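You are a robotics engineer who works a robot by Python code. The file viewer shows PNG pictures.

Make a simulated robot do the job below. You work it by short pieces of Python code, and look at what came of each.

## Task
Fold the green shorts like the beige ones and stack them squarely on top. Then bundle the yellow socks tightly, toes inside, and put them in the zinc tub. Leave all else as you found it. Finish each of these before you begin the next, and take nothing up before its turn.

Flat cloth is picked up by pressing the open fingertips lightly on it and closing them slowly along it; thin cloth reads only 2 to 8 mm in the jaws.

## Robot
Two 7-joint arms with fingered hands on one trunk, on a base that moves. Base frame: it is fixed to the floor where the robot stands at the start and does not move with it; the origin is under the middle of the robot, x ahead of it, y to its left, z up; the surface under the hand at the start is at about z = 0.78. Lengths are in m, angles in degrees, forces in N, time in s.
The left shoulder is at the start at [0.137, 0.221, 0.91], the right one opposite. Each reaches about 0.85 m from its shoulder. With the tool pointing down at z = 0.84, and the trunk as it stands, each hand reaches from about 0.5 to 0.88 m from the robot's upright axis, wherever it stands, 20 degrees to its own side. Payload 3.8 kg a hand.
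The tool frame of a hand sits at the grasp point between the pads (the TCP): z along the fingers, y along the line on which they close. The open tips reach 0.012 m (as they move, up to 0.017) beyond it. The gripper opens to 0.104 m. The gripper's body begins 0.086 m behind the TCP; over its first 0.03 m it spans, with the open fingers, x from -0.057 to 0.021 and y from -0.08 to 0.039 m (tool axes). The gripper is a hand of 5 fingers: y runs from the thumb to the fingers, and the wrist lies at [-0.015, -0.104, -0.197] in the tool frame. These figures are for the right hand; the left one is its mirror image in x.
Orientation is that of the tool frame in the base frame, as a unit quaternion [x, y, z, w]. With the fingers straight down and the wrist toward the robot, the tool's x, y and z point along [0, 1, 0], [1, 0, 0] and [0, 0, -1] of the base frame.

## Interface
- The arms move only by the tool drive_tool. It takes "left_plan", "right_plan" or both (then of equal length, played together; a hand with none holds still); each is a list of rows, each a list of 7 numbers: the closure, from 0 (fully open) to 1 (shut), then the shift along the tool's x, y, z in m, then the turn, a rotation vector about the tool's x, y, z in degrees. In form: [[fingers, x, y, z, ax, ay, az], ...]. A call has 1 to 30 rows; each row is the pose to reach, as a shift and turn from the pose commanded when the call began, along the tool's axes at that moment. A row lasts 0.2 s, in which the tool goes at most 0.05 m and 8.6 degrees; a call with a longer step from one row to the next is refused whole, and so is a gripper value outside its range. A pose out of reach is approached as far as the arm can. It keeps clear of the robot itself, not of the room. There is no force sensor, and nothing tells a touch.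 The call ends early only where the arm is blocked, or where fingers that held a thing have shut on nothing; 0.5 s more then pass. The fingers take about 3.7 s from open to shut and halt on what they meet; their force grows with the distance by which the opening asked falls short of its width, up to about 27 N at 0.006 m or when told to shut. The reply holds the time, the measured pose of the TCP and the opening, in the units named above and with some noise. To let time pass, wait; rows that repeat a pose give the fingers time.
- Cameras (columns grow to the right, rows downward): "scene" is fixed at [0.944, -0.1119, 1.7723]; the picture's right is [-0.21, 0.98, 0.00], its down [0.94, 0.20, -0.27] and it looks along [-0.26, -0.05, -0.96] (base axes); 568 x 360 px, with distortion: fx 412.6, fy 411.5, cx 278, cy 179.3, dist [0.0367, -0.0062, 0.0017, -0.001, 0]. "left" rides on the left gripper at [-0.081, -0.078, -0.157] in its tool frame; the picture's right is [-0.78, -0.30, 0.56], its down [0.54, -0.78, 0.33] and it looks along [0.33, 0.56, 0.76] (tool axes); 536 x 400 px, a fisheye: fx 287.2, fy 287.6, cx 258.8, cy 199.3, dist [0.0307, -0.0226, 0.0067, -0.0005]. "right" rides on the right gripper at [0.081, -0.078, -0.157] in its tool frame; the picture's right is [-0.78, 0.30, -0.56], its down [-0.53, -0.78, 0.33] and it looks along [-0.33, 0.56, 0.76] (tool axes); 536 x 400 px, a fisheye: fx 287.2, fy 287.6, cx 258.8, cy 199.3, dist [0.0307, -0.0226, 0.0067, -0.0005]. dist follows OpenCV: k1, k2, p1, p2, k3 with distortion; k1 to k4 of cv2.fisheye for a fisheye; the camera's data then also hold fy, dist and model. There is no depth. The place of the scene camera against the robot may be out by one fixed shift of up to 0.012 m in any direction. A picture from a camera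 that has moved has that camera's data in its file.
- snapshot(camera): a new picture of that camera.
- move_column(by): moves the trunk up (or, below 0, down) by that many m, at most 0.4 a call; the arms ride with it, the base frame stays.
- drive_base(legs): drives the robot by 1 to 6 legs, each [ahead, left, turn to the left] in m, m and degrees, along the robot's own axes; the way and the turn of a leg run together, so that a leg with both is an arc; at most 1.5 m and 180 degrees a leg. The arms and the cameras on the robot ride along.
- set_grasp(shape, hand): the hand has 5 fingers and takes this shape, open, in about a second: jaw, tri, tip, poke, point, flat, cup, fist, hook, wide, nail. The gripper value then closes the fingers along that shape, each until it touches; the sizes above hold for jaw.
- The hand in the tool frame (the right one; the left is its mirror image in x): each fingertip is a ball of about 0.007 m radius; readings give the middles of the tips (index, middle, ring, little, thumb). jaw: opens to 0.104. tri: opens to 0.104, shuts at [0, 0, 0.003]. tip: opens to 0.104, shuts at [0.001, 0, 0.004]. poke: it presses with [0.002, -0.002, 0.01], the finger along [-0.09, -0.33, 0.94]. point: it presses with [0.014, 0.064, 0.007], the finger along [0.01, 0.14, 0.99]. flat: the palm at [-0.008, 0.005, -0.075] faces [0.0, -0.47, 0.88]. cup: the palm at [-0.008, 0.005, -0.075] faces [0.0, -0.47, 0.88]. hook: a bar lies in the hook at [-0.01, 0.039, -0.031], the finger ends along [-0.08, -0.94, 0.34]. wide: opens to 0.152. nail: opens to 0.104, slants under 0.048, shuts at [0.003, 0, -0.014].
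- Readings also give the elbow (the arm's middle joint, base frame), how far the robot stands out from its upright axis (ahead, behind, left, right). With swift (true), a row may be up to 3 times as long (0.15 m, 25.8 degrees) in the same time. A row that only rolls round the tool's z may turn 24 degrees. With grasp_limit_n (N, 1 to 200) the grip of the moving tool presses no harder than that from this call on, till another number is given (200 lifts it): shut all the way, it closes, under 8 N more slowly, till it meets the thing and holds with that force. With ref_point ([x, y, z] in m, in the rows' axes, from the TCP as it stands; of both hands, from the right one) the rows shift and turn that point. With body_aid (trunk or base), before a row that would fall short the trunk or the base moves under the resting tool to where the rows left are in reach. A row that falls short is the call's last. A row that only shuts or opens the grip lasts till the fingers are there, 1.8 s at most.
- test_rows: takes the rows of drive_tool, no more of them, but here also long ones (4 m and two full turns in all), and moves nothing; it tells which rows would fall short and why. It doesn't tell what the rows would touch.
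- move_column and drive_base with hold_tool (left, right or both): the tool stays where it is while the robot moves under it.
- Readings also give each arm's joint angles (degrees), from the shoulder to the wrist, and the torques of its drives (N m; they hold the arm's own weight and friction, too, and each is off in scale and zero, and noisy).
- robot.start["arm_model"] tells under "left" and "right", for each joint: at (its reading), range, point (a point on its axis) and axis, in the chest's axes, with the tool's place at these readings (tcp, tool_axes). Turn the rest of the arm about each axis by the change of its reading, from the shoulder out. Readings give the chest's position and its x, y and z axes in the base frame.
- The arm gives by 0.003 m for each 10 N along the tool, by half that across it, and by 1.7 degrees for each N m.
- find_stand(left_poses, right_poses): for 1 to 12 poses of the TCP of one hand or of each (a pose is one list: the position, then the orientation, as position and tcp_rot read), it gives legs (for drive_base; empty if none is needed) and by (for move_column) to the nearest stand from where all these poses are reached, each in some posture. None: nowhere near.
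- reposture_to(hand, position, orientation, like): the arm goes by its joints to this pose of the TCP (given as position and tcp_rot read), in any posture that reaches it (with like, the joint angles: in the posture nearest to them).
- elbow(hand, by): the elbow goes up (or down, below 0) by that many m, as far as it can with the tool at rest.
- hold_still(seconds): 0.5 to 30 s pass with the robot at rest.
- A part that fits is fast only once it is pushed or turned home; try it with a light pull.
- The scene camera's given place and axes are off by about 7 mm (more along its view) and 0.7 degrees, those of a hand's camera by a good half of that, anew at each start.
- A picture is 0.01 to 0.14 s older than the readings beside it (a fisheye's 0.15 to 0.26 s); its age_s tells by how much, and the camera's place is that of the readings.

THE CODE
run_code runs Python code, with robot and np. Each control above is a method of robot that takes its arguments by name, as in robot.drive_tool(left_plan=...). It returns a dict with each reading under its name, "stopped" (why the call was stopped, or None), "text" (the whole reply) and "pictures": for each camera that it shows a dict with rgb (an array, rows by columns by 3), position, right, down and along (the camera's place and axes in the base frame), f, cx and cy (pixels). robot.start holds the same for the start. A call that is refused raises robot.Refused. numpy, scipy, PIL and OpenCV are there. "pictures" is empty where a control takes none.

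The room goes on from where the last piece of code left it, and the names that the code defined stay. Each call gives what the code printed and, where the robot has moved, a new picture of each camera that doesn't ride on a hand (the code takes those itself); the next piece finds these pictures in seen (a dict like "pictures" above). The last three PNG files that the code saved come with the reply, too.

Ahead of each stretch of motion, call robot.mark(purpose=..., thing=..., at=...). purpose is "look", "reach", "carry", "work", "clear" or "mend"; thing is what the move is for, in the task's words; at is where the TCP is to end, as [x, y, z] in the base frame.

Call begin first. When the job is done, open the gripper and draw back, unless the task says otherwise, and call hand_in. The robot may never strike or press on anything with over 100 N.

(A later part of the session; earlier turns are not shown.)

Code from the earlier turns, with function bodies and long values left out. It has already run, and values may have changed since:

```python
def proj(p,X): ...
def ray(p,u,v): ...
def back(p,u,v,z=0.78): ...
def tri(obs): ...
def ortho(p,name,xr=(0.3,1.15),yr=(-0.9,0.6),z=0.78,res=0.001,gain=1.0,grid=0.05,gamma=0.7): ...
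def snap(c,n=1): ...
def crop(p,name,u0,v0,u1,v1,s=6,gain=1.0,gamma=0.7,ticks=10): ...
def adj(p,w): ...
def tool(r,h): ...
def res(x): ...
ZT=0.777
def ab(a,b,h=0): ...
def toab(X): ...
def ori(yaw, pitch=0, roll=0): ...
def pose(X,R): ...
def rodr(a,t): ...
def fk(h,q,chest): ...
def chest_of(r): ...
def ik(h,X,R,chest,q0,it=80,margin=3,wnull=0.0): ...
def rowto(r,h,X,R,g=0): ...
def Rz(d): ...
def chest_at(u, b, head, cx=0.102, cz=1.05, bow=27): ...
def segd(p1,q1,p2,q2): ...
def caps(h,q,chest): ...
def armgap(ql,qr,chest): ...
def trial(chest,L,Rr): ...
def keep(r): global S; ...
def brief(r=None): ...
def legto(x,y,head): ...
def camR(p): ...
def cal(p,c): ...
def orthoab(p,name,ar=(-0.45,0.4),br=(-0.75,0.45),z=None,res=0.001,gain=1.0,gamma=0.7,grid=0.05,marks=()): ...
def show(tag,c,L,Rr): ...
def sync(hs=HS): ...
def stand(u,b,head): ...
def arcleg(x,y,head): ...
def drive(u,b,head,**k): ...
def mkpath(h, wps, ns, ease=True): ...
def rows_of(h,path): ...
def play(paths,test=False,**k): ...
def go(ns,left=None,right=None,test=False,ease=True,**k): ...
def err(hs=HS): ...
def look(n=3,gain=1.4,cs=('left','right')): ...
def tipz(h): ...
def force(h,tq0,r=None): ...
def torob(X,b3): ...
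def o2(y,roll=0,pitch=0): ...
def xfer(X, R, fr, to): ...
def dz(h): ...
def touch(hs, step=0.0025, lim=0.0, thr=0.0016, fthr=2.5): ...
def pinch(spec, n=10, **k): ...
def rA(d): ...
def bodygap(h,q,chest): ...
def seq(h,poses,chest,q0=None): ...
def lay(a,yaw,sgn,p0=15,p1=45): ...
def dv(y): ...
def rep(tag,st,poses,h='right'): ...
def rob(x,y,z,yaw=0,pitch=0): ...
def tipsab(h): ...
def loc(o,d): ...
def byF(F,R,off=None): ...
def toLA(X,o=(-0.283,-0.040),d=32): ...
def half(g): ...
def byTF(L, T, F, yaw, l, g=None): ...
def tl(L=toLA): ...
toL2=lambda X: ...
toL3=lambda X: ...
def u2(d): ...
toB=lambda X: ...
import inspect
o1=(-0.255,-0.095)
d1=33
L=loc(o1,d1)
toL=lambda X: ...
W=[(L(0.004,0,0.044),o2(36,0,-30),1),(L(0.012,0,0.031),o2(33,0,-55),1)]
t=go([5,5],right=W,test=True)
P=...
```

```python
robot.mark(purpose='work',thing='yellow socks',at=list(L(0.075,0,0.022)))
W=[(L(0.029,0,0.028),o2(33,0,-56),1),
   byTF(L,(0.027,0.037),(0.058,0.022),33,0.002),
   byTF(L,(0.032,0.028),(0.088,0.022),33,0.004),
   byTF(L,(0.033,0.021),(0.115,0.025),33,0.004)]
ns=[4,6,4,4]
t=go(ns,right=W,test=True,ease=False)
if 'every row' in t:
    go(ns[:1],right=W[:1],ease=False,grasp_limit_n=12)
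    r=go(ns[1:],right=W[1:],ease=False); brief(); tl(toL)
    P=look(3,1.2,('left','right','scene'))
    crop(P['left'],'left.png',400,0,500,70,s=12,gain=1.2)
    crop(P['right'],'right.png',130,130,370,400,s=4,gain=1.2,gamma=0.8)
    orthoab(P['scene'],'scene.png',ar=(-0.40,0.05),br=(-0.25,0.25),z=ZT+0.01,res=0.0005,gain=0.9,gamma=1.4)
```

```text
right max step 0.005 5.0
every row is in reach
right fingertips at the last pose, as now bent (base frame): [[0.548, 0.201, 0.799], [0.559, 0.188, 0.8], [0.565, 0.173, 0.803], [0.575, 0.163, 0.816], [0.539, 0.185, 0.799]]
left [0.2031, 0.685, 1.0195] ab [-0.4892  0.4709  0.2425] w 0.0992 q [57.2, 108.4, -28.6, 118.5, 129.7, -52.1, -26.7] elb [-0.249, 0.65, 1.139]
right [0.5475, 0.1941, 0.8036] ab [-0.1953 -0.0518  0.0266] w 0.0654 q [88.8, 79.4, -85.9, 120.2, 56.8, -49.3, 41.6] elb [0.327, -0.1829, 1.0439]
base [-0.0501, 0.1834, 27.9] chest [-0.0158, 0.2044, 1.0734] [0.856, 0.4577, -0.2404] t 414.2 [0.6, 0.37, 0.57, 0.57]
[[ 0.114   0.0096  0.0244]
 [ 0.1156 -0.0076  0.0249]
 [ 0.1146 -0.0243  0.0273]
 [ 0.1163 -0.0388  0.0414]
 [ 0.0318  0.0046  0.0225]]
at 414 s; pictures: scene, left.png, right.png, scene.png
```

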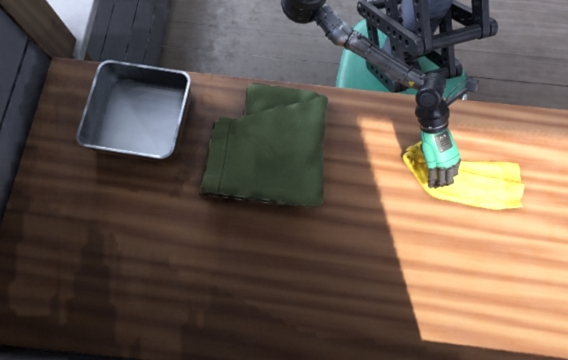

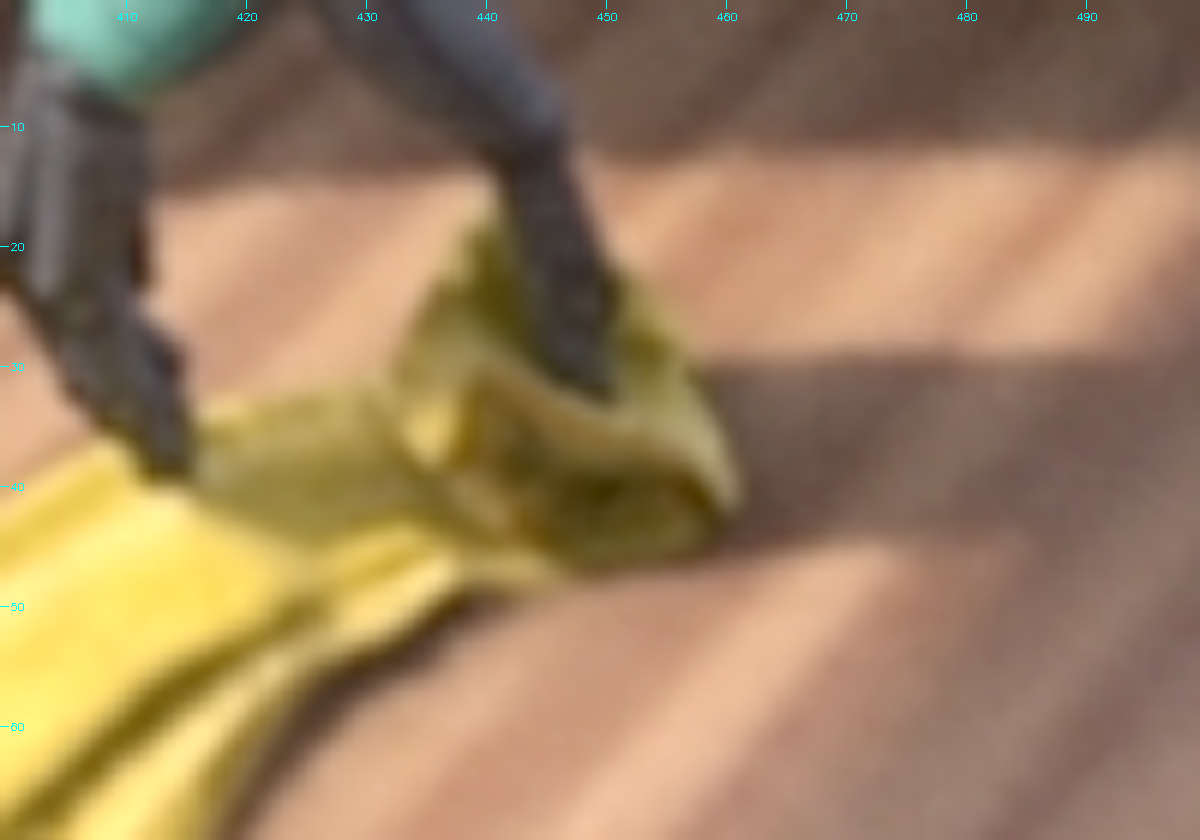

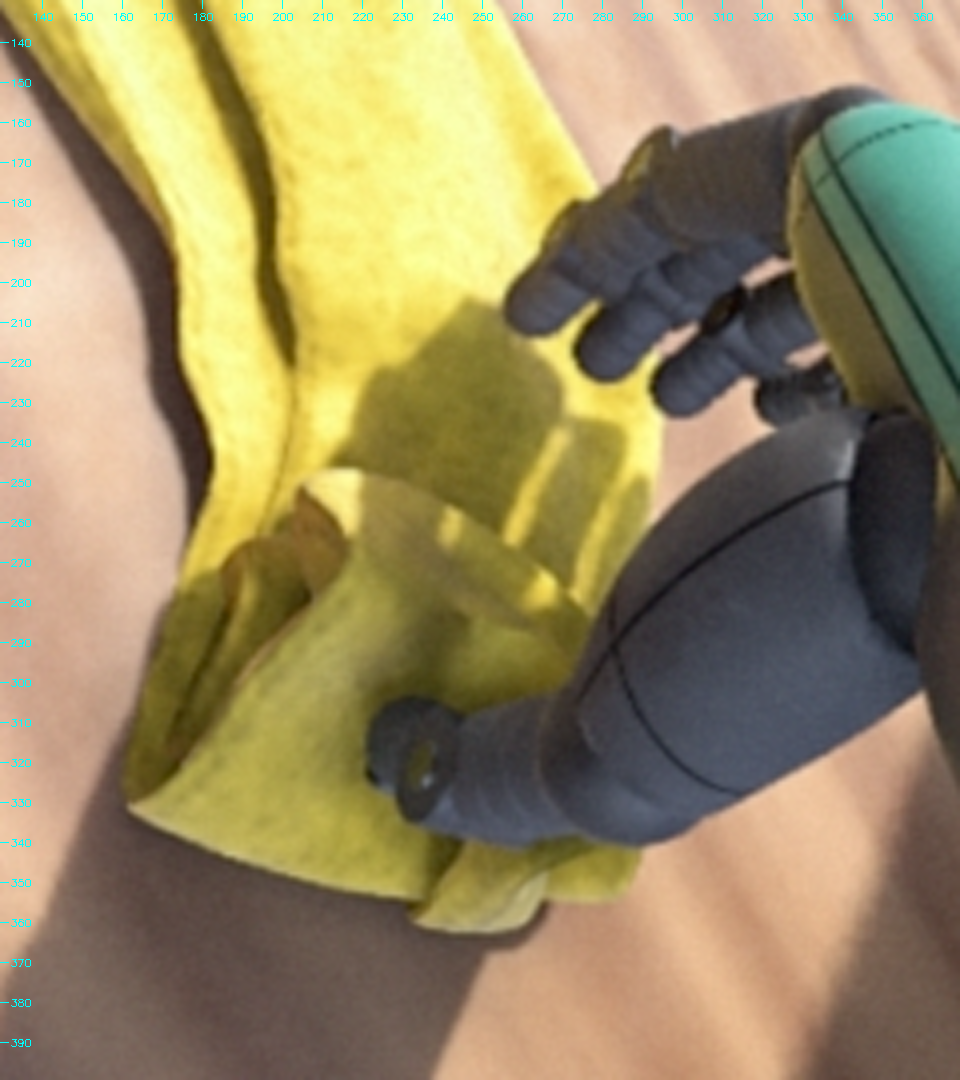

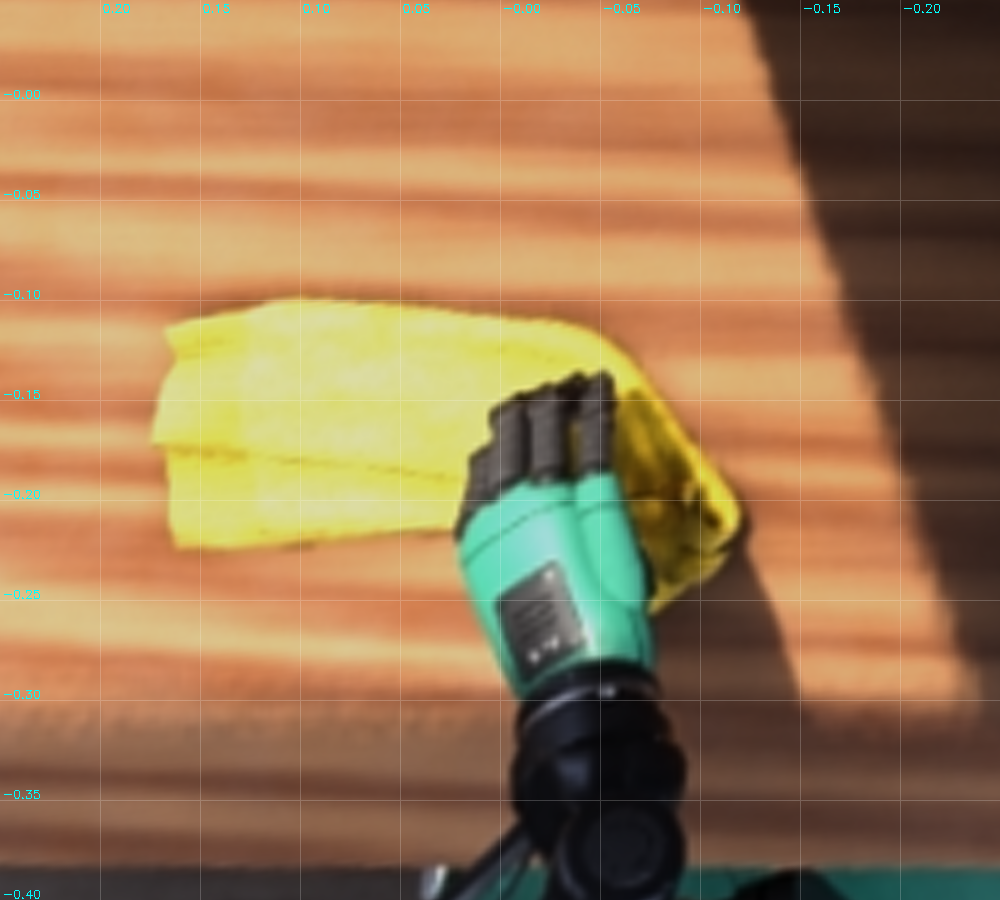

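```python
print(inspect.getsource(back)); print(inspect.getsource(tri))
for nm,uv,h in [('rearL',(162,331),0.010),('rearM',(237,353),0.010),('rearR',(288,353),0.01),('frontL',(207,250),0.03),('frontM',(245,260),0.032),('frontR',(276,282),0.03),('Bfront',(187,265),0.015),('edgeA',(175,275),0.003)]:
    print(nm,toL(back(P['right'],uv,ZT+h)))
for nm,uv,h in [('rearL',(461,42),0.010),('frontL',(434,37),0.03),('frontR',(440,19),0.03)]:
    print('left',nm,toL(back(P['left'],uv,ZT+h)))
```

```text
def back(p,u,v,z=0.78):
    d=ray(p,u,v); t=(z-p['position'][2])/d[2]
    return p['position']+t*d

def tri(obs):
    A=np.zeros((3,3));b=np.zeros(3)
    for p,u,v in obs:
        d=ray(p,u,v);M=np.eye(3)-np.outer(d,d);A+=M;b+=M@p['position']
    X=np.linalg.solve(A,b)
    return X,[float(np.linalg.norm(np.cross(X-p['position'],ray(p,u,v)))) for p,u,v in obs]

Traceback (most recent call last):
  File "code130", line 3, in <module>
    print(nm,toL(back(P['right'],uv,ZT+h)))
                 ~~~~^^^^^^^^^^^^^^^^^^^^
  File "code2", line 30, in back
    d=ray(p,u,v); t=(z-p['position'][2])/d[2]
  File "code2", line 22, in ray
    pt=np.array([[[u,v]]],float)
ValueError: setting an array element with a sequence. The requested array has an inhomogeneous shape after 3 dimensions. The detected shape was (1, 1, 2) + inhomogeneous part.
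at 414 s; pictures: none, as the robot has not moved
```

```python
for nm,uv,h in [('rearL',(162,331),0.010),('rearM',(237,353),0.010),('rearR',(288,353),0.01),('frontL',(207,250),0.03),('frontM',(245,260),0.032),('frontR',(276,282),0.03),('Bfront',(187,265),0.015),('edgeA',(175,275),0.003)]:
    print(nm,toL(back(P['right'],*uv,ZT+h)))
for nm,uv,h in [('rearL',(461,42),0.010),('frontL',(434,37),0.03),('frontR',(440,19),0.03)]:
    print('left',nm,toL(back(P['left'],*uv,ZT+h)))
X,e=tri([(P['right'],207,250),(P['left'],434,37)]); print(toL(X),e)
X,e=tri([(P['right'],162,331),(P['left'],461,42)]); print(toL(X),e)
```

```text
rearL [0.0041 0.0373 0.01  ]
rearM [ 0.0098 -0.0152  0.01  ]
rearR [ 0.0227 -0.057   0.01  ]
frontL [0.0562 0.0372 0.03  ]
frontM [0.0624 0.0124 0.032 ]
frontR [ 0.0606 -0.0157  0.03  ]
Bfront [0.0471 0.0406 0.015 ]
edgeA [0.0412 0.042  0.003 ]
left rearL [-0.0019  0.0417  0.01  ]
left frontL [0.0558 0.0365 0.03  ]
left frontR [ 0.0363 -0.0427  0.03  ]
[0.0558 0.0374 0.0306] [0.0001297330118730455, 0.0001297330118732396]
[0.0013 0.0367 0.0072] [0.003076139537710046, 0.0030761395377101527]
at 414 s; pictures: none, as the robot has not moved
```

```python
robot.mark(purpose='reach',thing='yellow socks',at=list(L(0.016,0,0.03)))
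W=[byTF(L,(0.029,0.042),(0.108,0.052),34,0.003),
   byTF(L,(-0.006,0.036),(0.058,0.056),38,0.002),
   byTF(L,(-0.013,0.016),(0.040,0.040),40,0.002)]
ns=[3,4,3]
t=go(ns,right=W,test=True)
if 'every row' in t:
    r=go(ns,right=W); brief(); tl(toL)
    P=look(3,1.2,('left','right','scene'))
    crop(P['left'],'left.png',400,0,500,70,s=12,gain=1.2)
    crop(P['right'],'right.png',130,130,370,400,s=4,gain=1.2,gamma=0.8)
    orthoab(P['scene'],'scene.png',ar=(-0.40,0.05),br=(-0.25,0.25),z=ZT+0.02,res=0.0005,gain=0.9,gamma=1.4)
```

```text
right max step 0.0163 3.4
every row is in reach
right fingertips at the last pose, as now bent (base frame): [[0.523, 0.186, 0.821], [0.536, 0.174, 0.822], [0.547, 0.162, 0.824], [0.555, 0.148, 0.838], [0.474, 0.128, 0.789]]
left [0.2032, 0.685, 1.0195] ab [-0.4891  0.4709  0.2425] w 0.0992 q [57.2, 108.4, -28.6, 118.5, 129.7, -52.1, -26.7] elb [-0.249, 0.65, 1.139]
right [0.5009, 0.1538, 0.808] ab [-0.2457 -0.0872  0.031 ] w 0.0434 q [87.4, 102.0, -100.0, 135.7, 11.8, -19.2, 68.8] elb [0.2319, -0.2451, 1.0681]
base [-0.0501, 0.1834, 27.9] chest [-0.0156, 0.2043, 1.0734] [0.8559, 0.4577, -0.2406] t 416.8 [0.54, 0.37, 0.57, 0.58]
[[ 0.0378  0.0111  0.0386]
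 [ 0.0421 -0.0062  0.0396]
 [ 0.0414 -0.0229  0.0424]
 [ 0.0393 -0.0378  0.0553]
 [-0.0113 -0.0017  0.0187]]
at 417 s; pictures: scene, left.png, right.png, scene.png
```

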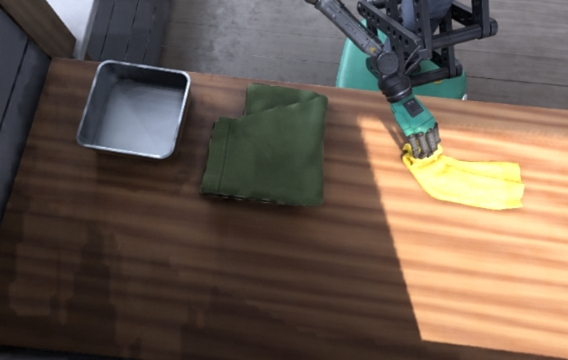

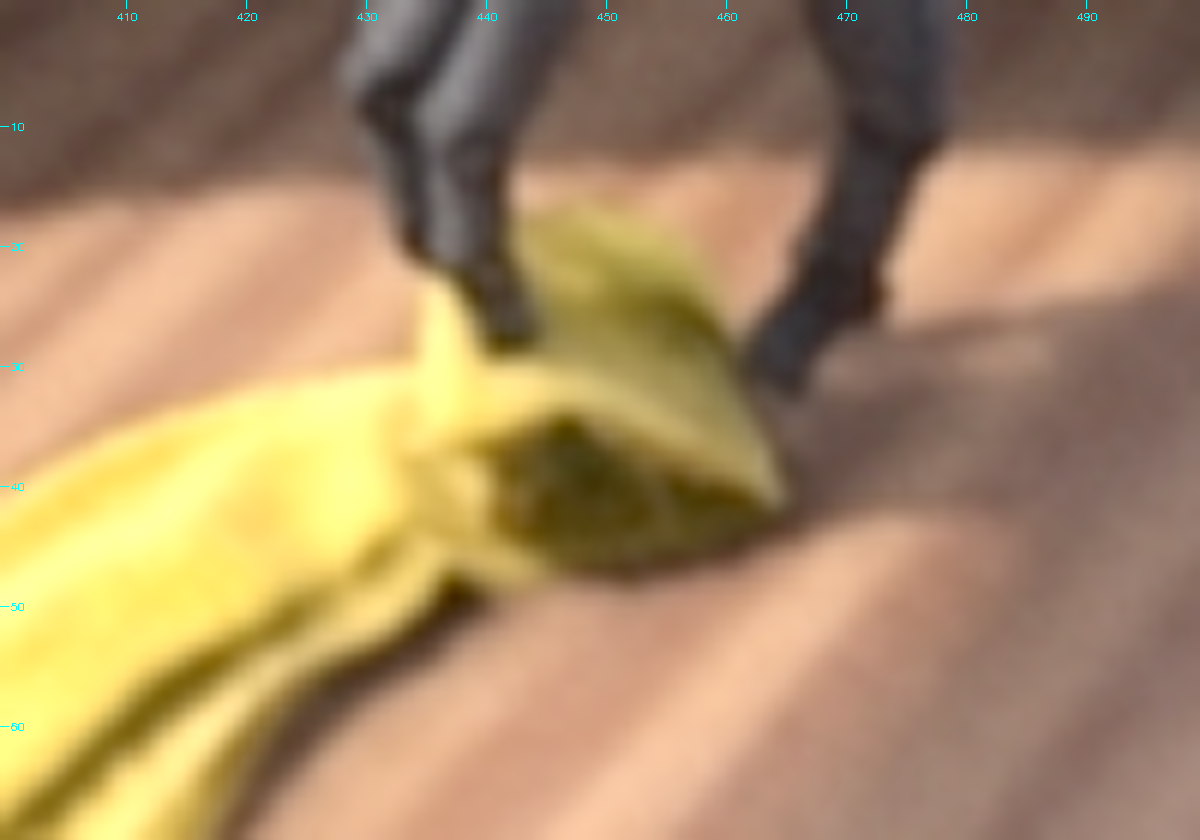

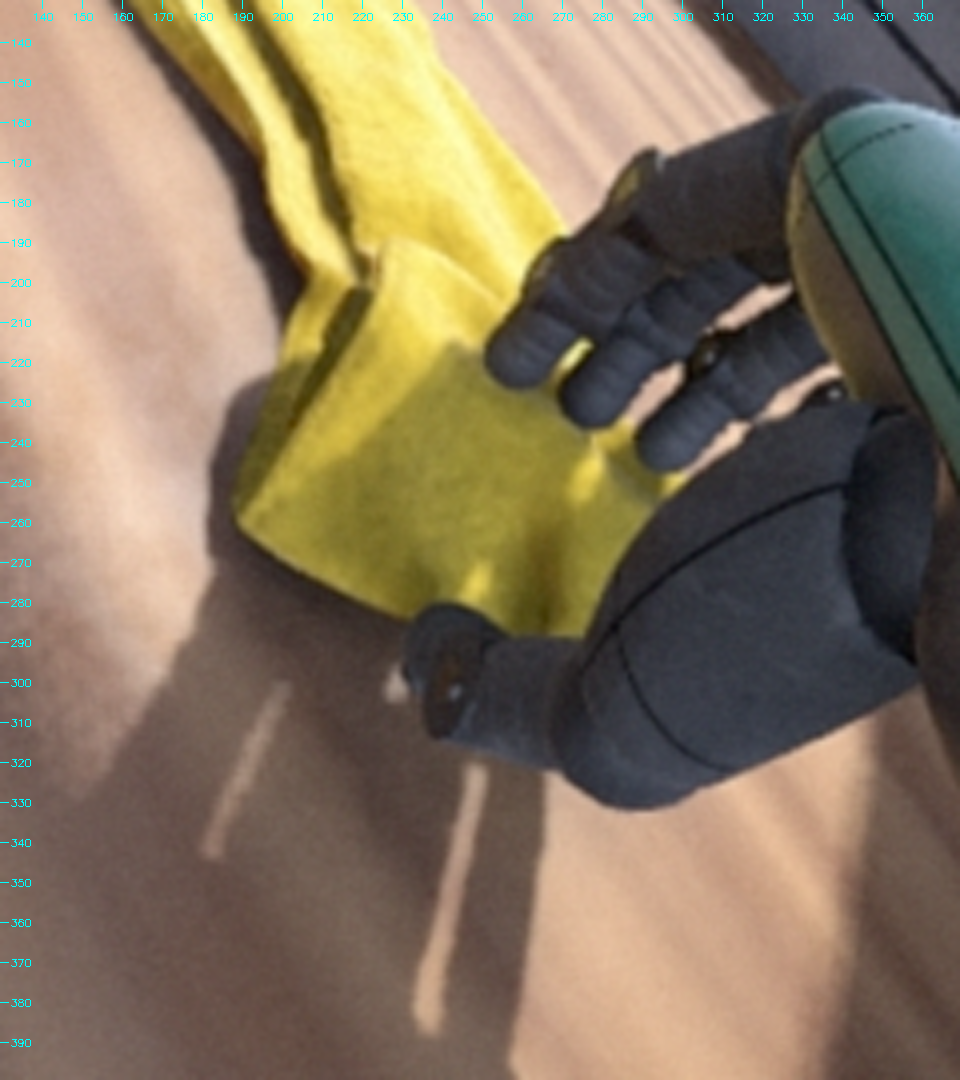

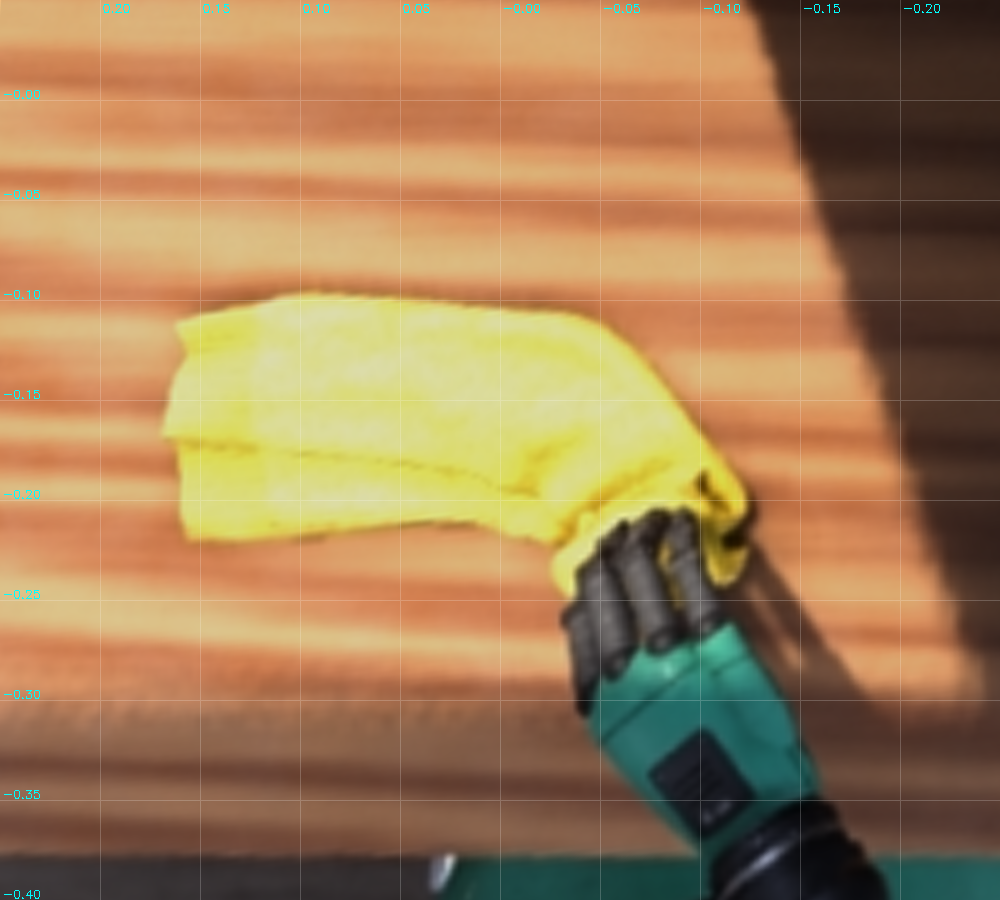

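```python
robot.mark(purpose='work',thing='yellow socks',at=list(L(0.029,0,0.024)))
W=[byTF(L,(-0.015,0.0055),(0.043,0.026),40,0.002),
   byTF(L,(0.004,0.0052),(0.042,0.023),40,0.002),
   byTF(L,(0.019,0.010),(0.039,0.024),40,0.002),
   byTF(L,(0.025,0.015),(0.037,0.0235),40,0.002,g=1)]
ns=[3,5,5,3]
t=go(ns,right=W,test=True,ease=False)
if 'every row' in t:
    r=go(ns,right=W,ease=False,grasp_limit_n=12); brief(); tl(toL)
    P=look(3,1.2,('left','right','scene'))
    crop(P['left'],'left.png',400,0,500,70,s=12,gain=1.2)
    crop(P['right'],'right.png',130,130,370,370,s=4,gain=1.2,gamma=0.8)
    orthoab(P['scene'],'scene.png',ar=(-0.40,0.05),br=(-0.25,0.25),z=ZT+0.02,res=0.0005,gain=0.9,gamma=1.4)
```

```text
right max step 0.0054 2.0
every row is in reach
right fingertips at the last pose, as now bent (base frame): [[0.528, 0.188, 0.813], [0.54, 0.176, 0.813], [0.551, 0.162, 0.816], [0.557, 0.149, 0.827], [0.499, 0.149, 0.78]]
left [0.2031, 0.685, 1.0196] ab [-0.4892  0.4709  0.2426] w 0.0992 q [57.1, 108.4, -28.6, 118.5, 129.7, -52.1, -26.7] elb [-0.249, 0.65, 1.139]
right [0.5145, 0.1645, 0.7991] ab [-0.2311 -0.0779  0.0221] w 0.0118 q [108.5, 100.6, -127.9, 131.6, -39.0, -18.7, 111.6] elb [0.2341, -0.243, 1.043]
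base [-0.0501, 0.1834, 27.9] chest [-0.0157, 0.2043, 1.0733] [0.8559, 0.4577, -0.2406] t 420.6 [0.54, 0.37, 0.57, 0.58]
[[ 0.0404  0.0083  0.0257]
 [ 0.0423 -0.0081  0.0272]
 [ 0.0398 -0.025   0.0272]
 [ 0.0358 -0.0414  0.037 ]
 [ 0.0248  0.0017  0.0197]]
at 421 s; pictures: scene, left.png, right.png, scene.png
```

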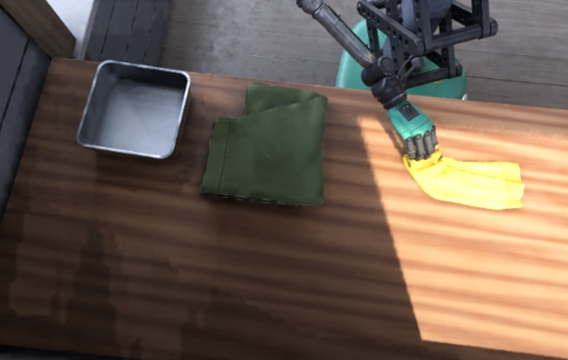

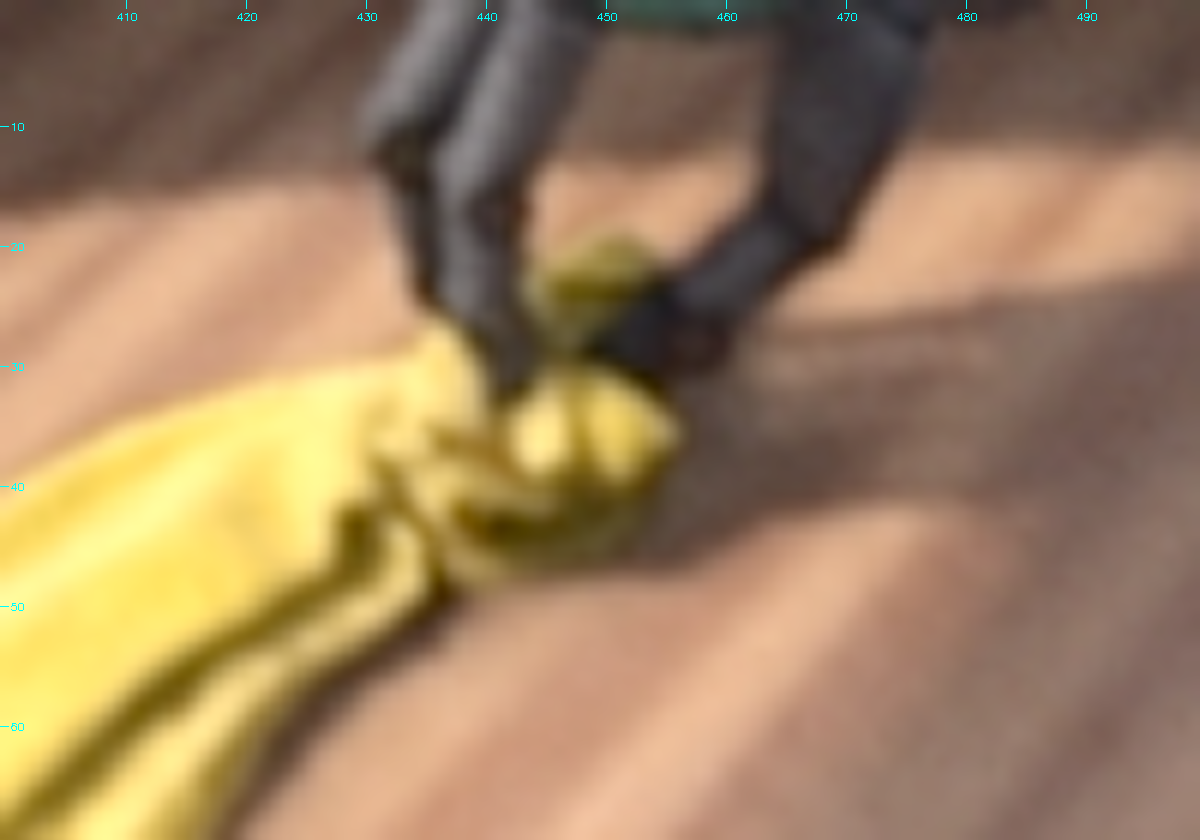

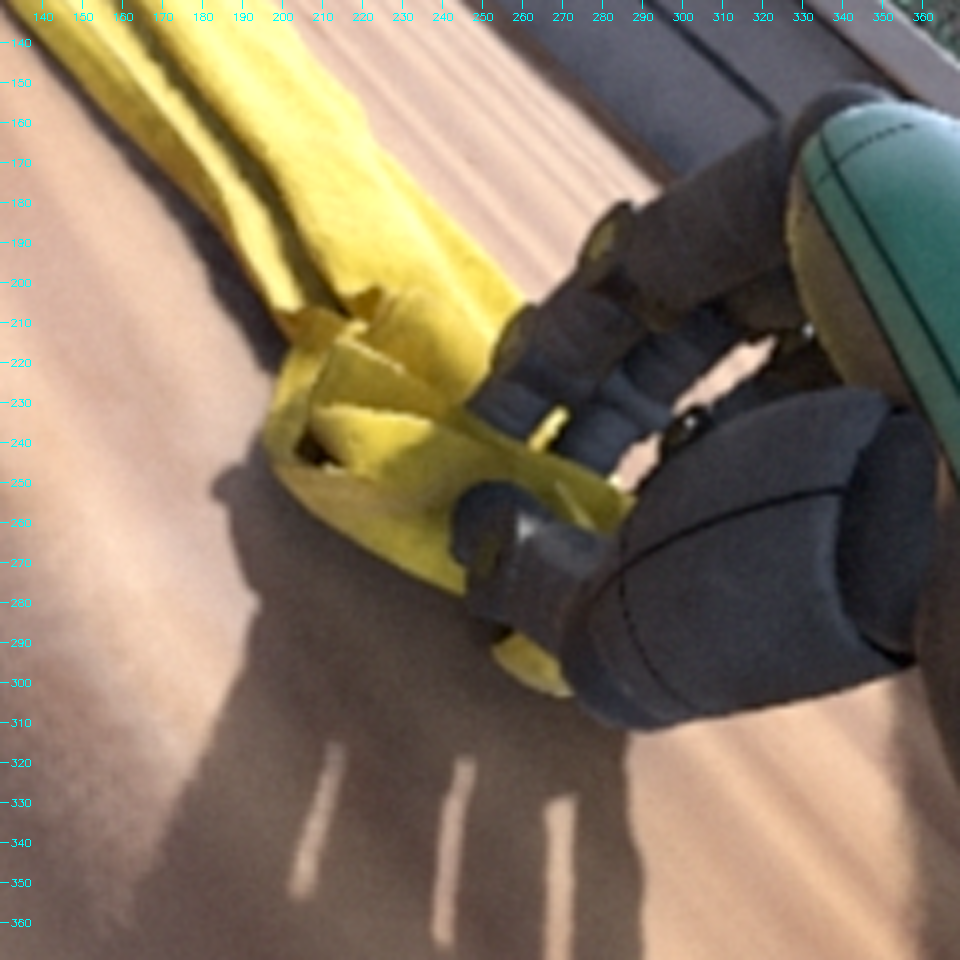

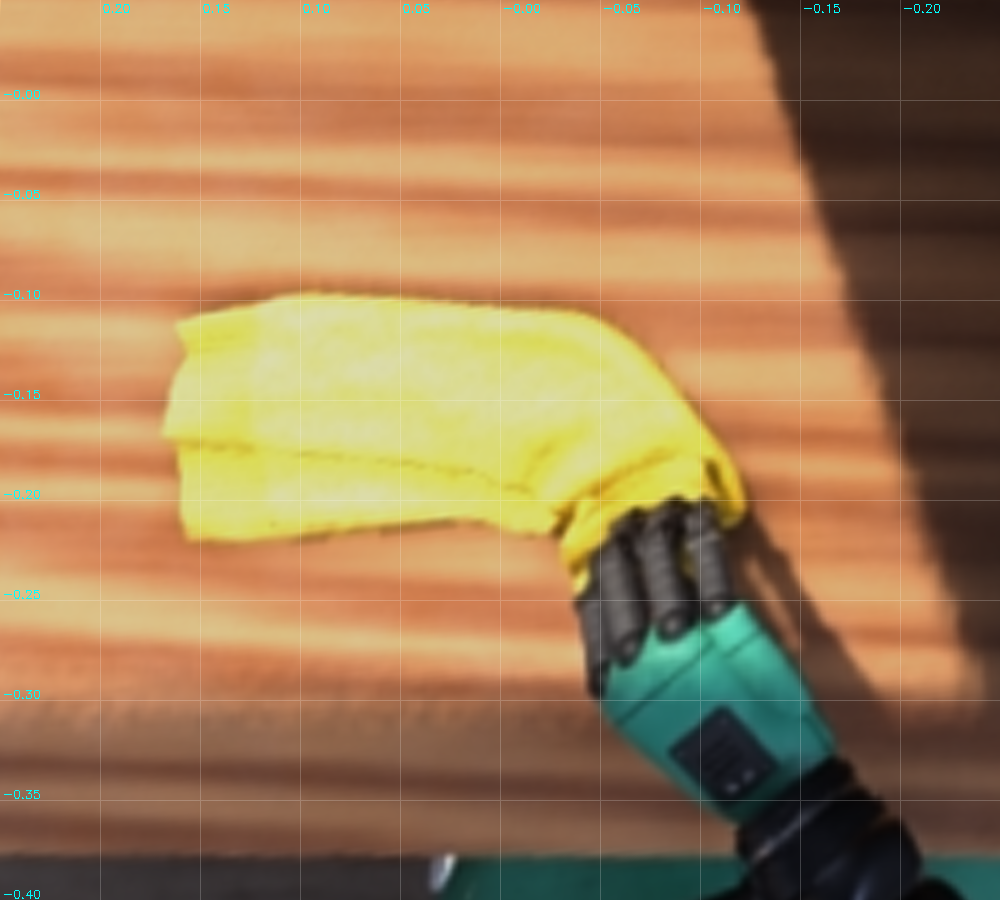

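```python
robot.mark(purpose='work',thing='yellow socks',at=list(L(0.082,0.004,0.035)))
W=[(L(0.033,0.002,0.036),o2(42,0,12),1),(L(0.046,0.002,0.046),o2(46,0,-12),1),(L(0.064,0.003,0.046),o2(51,0,-35),1),(L(0.082,0.005,0.036),o2(56,0,-55),1)]
ns=[4,4,4,4]
t=go(ns,right=W,test=True,ease=False)
if 'every row' in t:
    r=go(ns,right=W,ease=False,grasp_limit_n=12); brief(); tl(toL)
    P=look(3,1.2,('left','right','scene'))
    crop(P['left'],'left.png',390,0,490,70,s=12,gain=1.2)
    crop(P['right'],'right.png',130,130,370,370,s=4,gain=1.2,gamma=0.8)
    orthoab(P['scene'],'scene.png',ar=(-0.40,0.05),br=(-0.25,0.25),z=ZT+0.02,res=0.0005,gain=0.9,gamma=1.4)
```

```text
right max step 0.0058 6.1
every row is in reach
right fingertips at the last pose, as now bent (base frame): [[0.55, 0.207, 0.801], [0.566, 0.2, 0.8], [0.581, 0.192, 0.805], [0.598, 0.195, 0.811], [0.551, 0.199, 0.817]]
left [0.2032, 0.6851, 1.0195] ab [-0.4891  0.471   0.2425] w 0.0992 q [57.1, 108.4, -28.6, 118.5, 129.7, -52.1, -26.7] elb [-0.249, 0.65, 1.139]
right [0.5538, 0.2002, 0.813] ab [-0.1884 -0.0463  0.036 ] w 0.0068 q [96.8, 34.7, -86.8, 64.1, 83.8, -104.7, -4.3] elb [0.4149, 0.0229, 1.034]
base [-0.0501, 0.1835, 27.9] chest [-0.0156, 0.2044, 1.0733] [0.8559, 0.4576, -0.2407] t 424.5 [0.69, 0.37, 0.57, 0.43]
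[[ 0.083   0.0112  0.0246]
 [ 0.0907 -0.0041  0.0251]
 [ 0.0969 -0.0199  0.0316]
 [ 0.1119 -0.0282  0.0357]
 [ 0.0783  0.0043  0.0393]]
at 424 s; pictures: scene, left.png, right.png, scene.png
```

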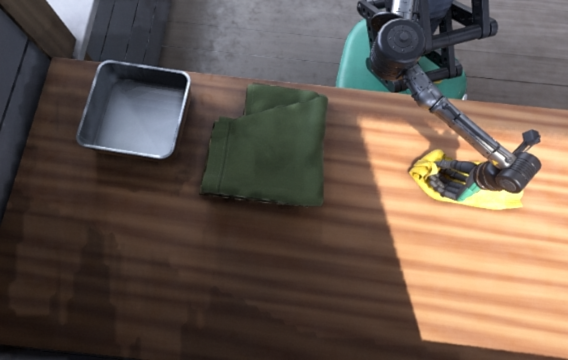

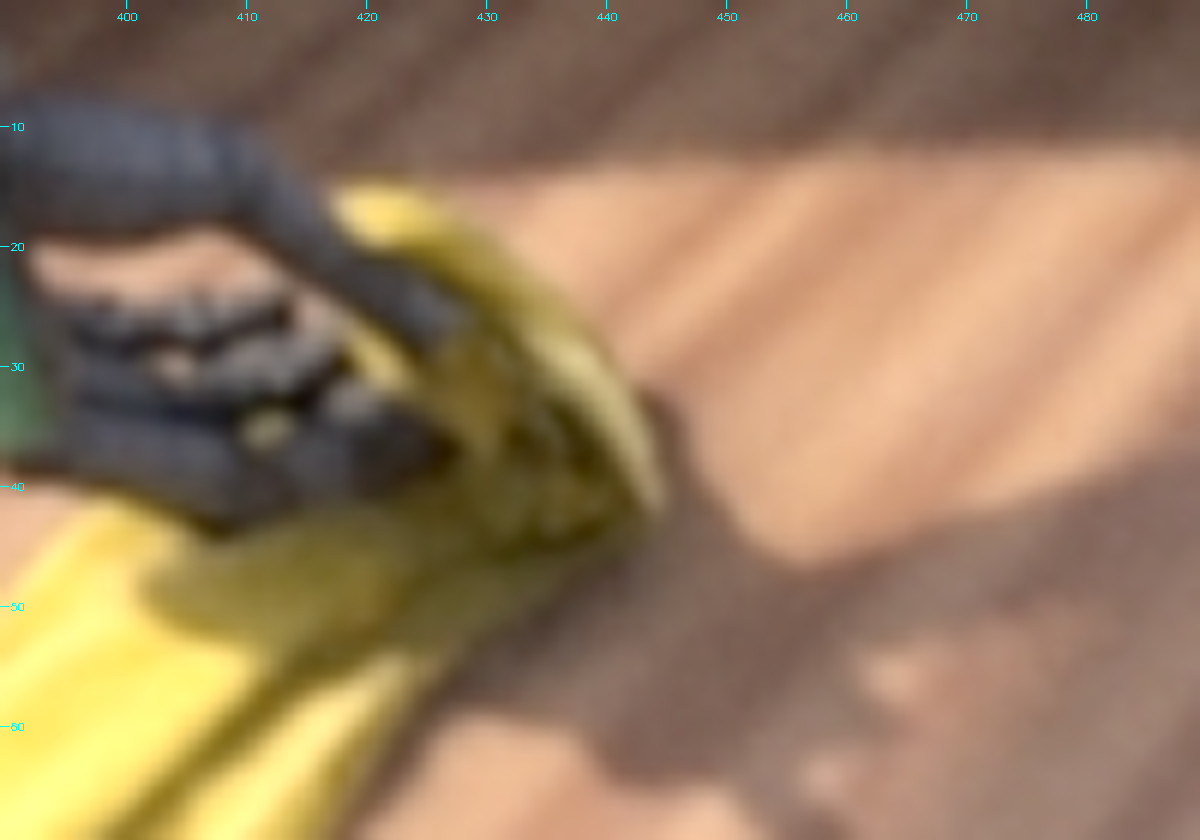

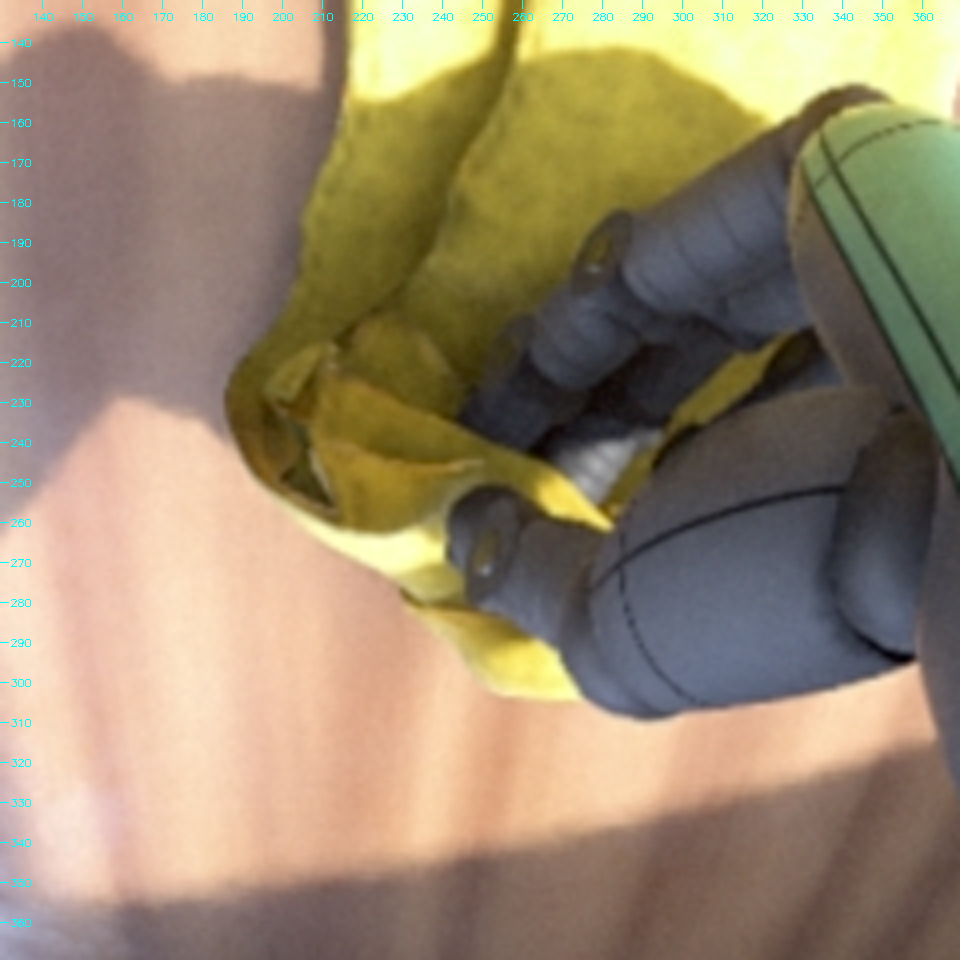

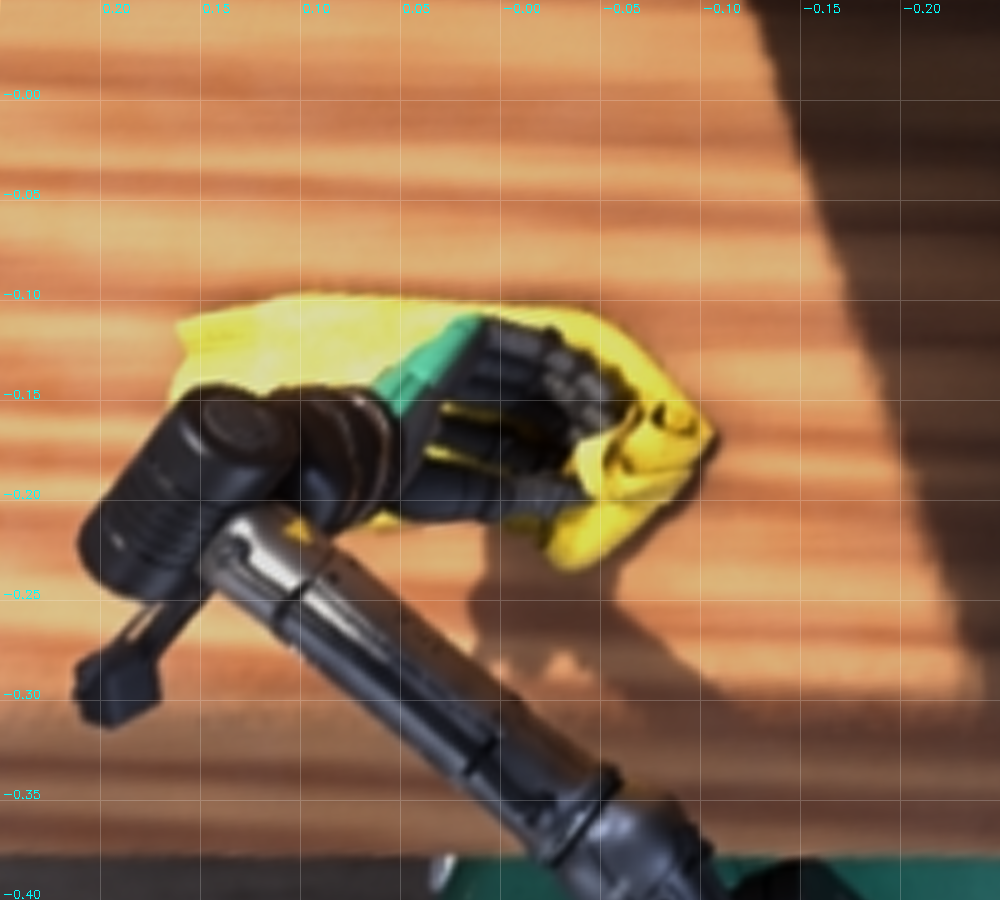

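```python
o2_=(-0.188,-0.046); d2=60
L=loc(o2_,d2); toL=lambda X: toLA(X,o2_,d2)
robot.mark(purpose='work',thing='yellow socks',at=list(L(0.066,0,0.03)))
W=[(L(0.019,-0.002,0.036),o2(63,0,-52),1),
   byTF(L,(0.018,0.043),(0.049,0.024),63,-0.002),
   byTF(L,(0.024,0.036),(0.079,0.024),63,-0.002),
   byTF(L,(0.026,0.028),(0.105,0.028),63,-0.002)]
ns=[4,6,4,4]
t=go(ns,right=W,test=True,ease=False)
if 'every row' in t:
    go(ns[:1],right=W[:1],ease=False,grasp_limit_n=12)
    Pm=look(2,1.2,('right',)); crop(Pm['right'],'mid.png',130,130,370,370,s=3,gain=1.2,gamma=0.8)
    r=go(ns[1:],right=W[1:],ease=False); brief(); tl(toL)
    P=look(3,1.2,('left','right','scene'))
    crop(P['left'],'left.png',380,0,480,70,s=12,gain=1.2)
    crop(P['right'],'right.png',130,130,370,400,s=4,gain=1.2,gamma=0.8)
    orthoab(P['scene'],'scene.png',ar=(-0.40,0.05),br=(-0.25,0.25),z=ZT+0.02,res=0.0005,gain=0.9,gamma=1.4)
```

```text
right max step 0.0057 4.8
every row is in reach
right fingertips at the last pose, as now bent (base frame): [[0.582, 0.272, 0.805], [0.598, 0.266, 0.806], [0.612, 0.255, 0.809], [0.625, 0.252, 0.821], [0.581, 0.255, 0.808]]
left [0.2032, 0.6849, 1.0196] ab [-0.4892  0.4708  0.2426] w 0.0992 q [57.2, 108.4, -28.6, 118.5, 129.8, -52.2, -26.7] elb [-0.249, 0.65, 1.139]
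right [0.5839, 0.2594, 0.8094] ab [-0.1526  0.0096  0.0324] w 0.0617 q [83.2, 62.1, -73.0, 96.3, 85.9, -53.0, -9.7] elb [0.3739, -0.1149, 1.0151]
base [-0.0501, 0.1834, 27.9] chest [-0.0155, 0.2043, 1.073] [0.8558, 0.4577, -0.241] t 429.0 [0.67, 0.37, 0.57, 0.54]
[[ 0.1044  0.0053  0.0279]
 [ 0.1058 -0.0118  0.0289]
 [ 0.107  -0.0285  0.032 ]
 [ 0.1107 -0.0433  0.0448]
 [ 0.026  -0.0043  0.0292]]
at 429 s; pictures: scene, left.png, right.png, scene.png
```

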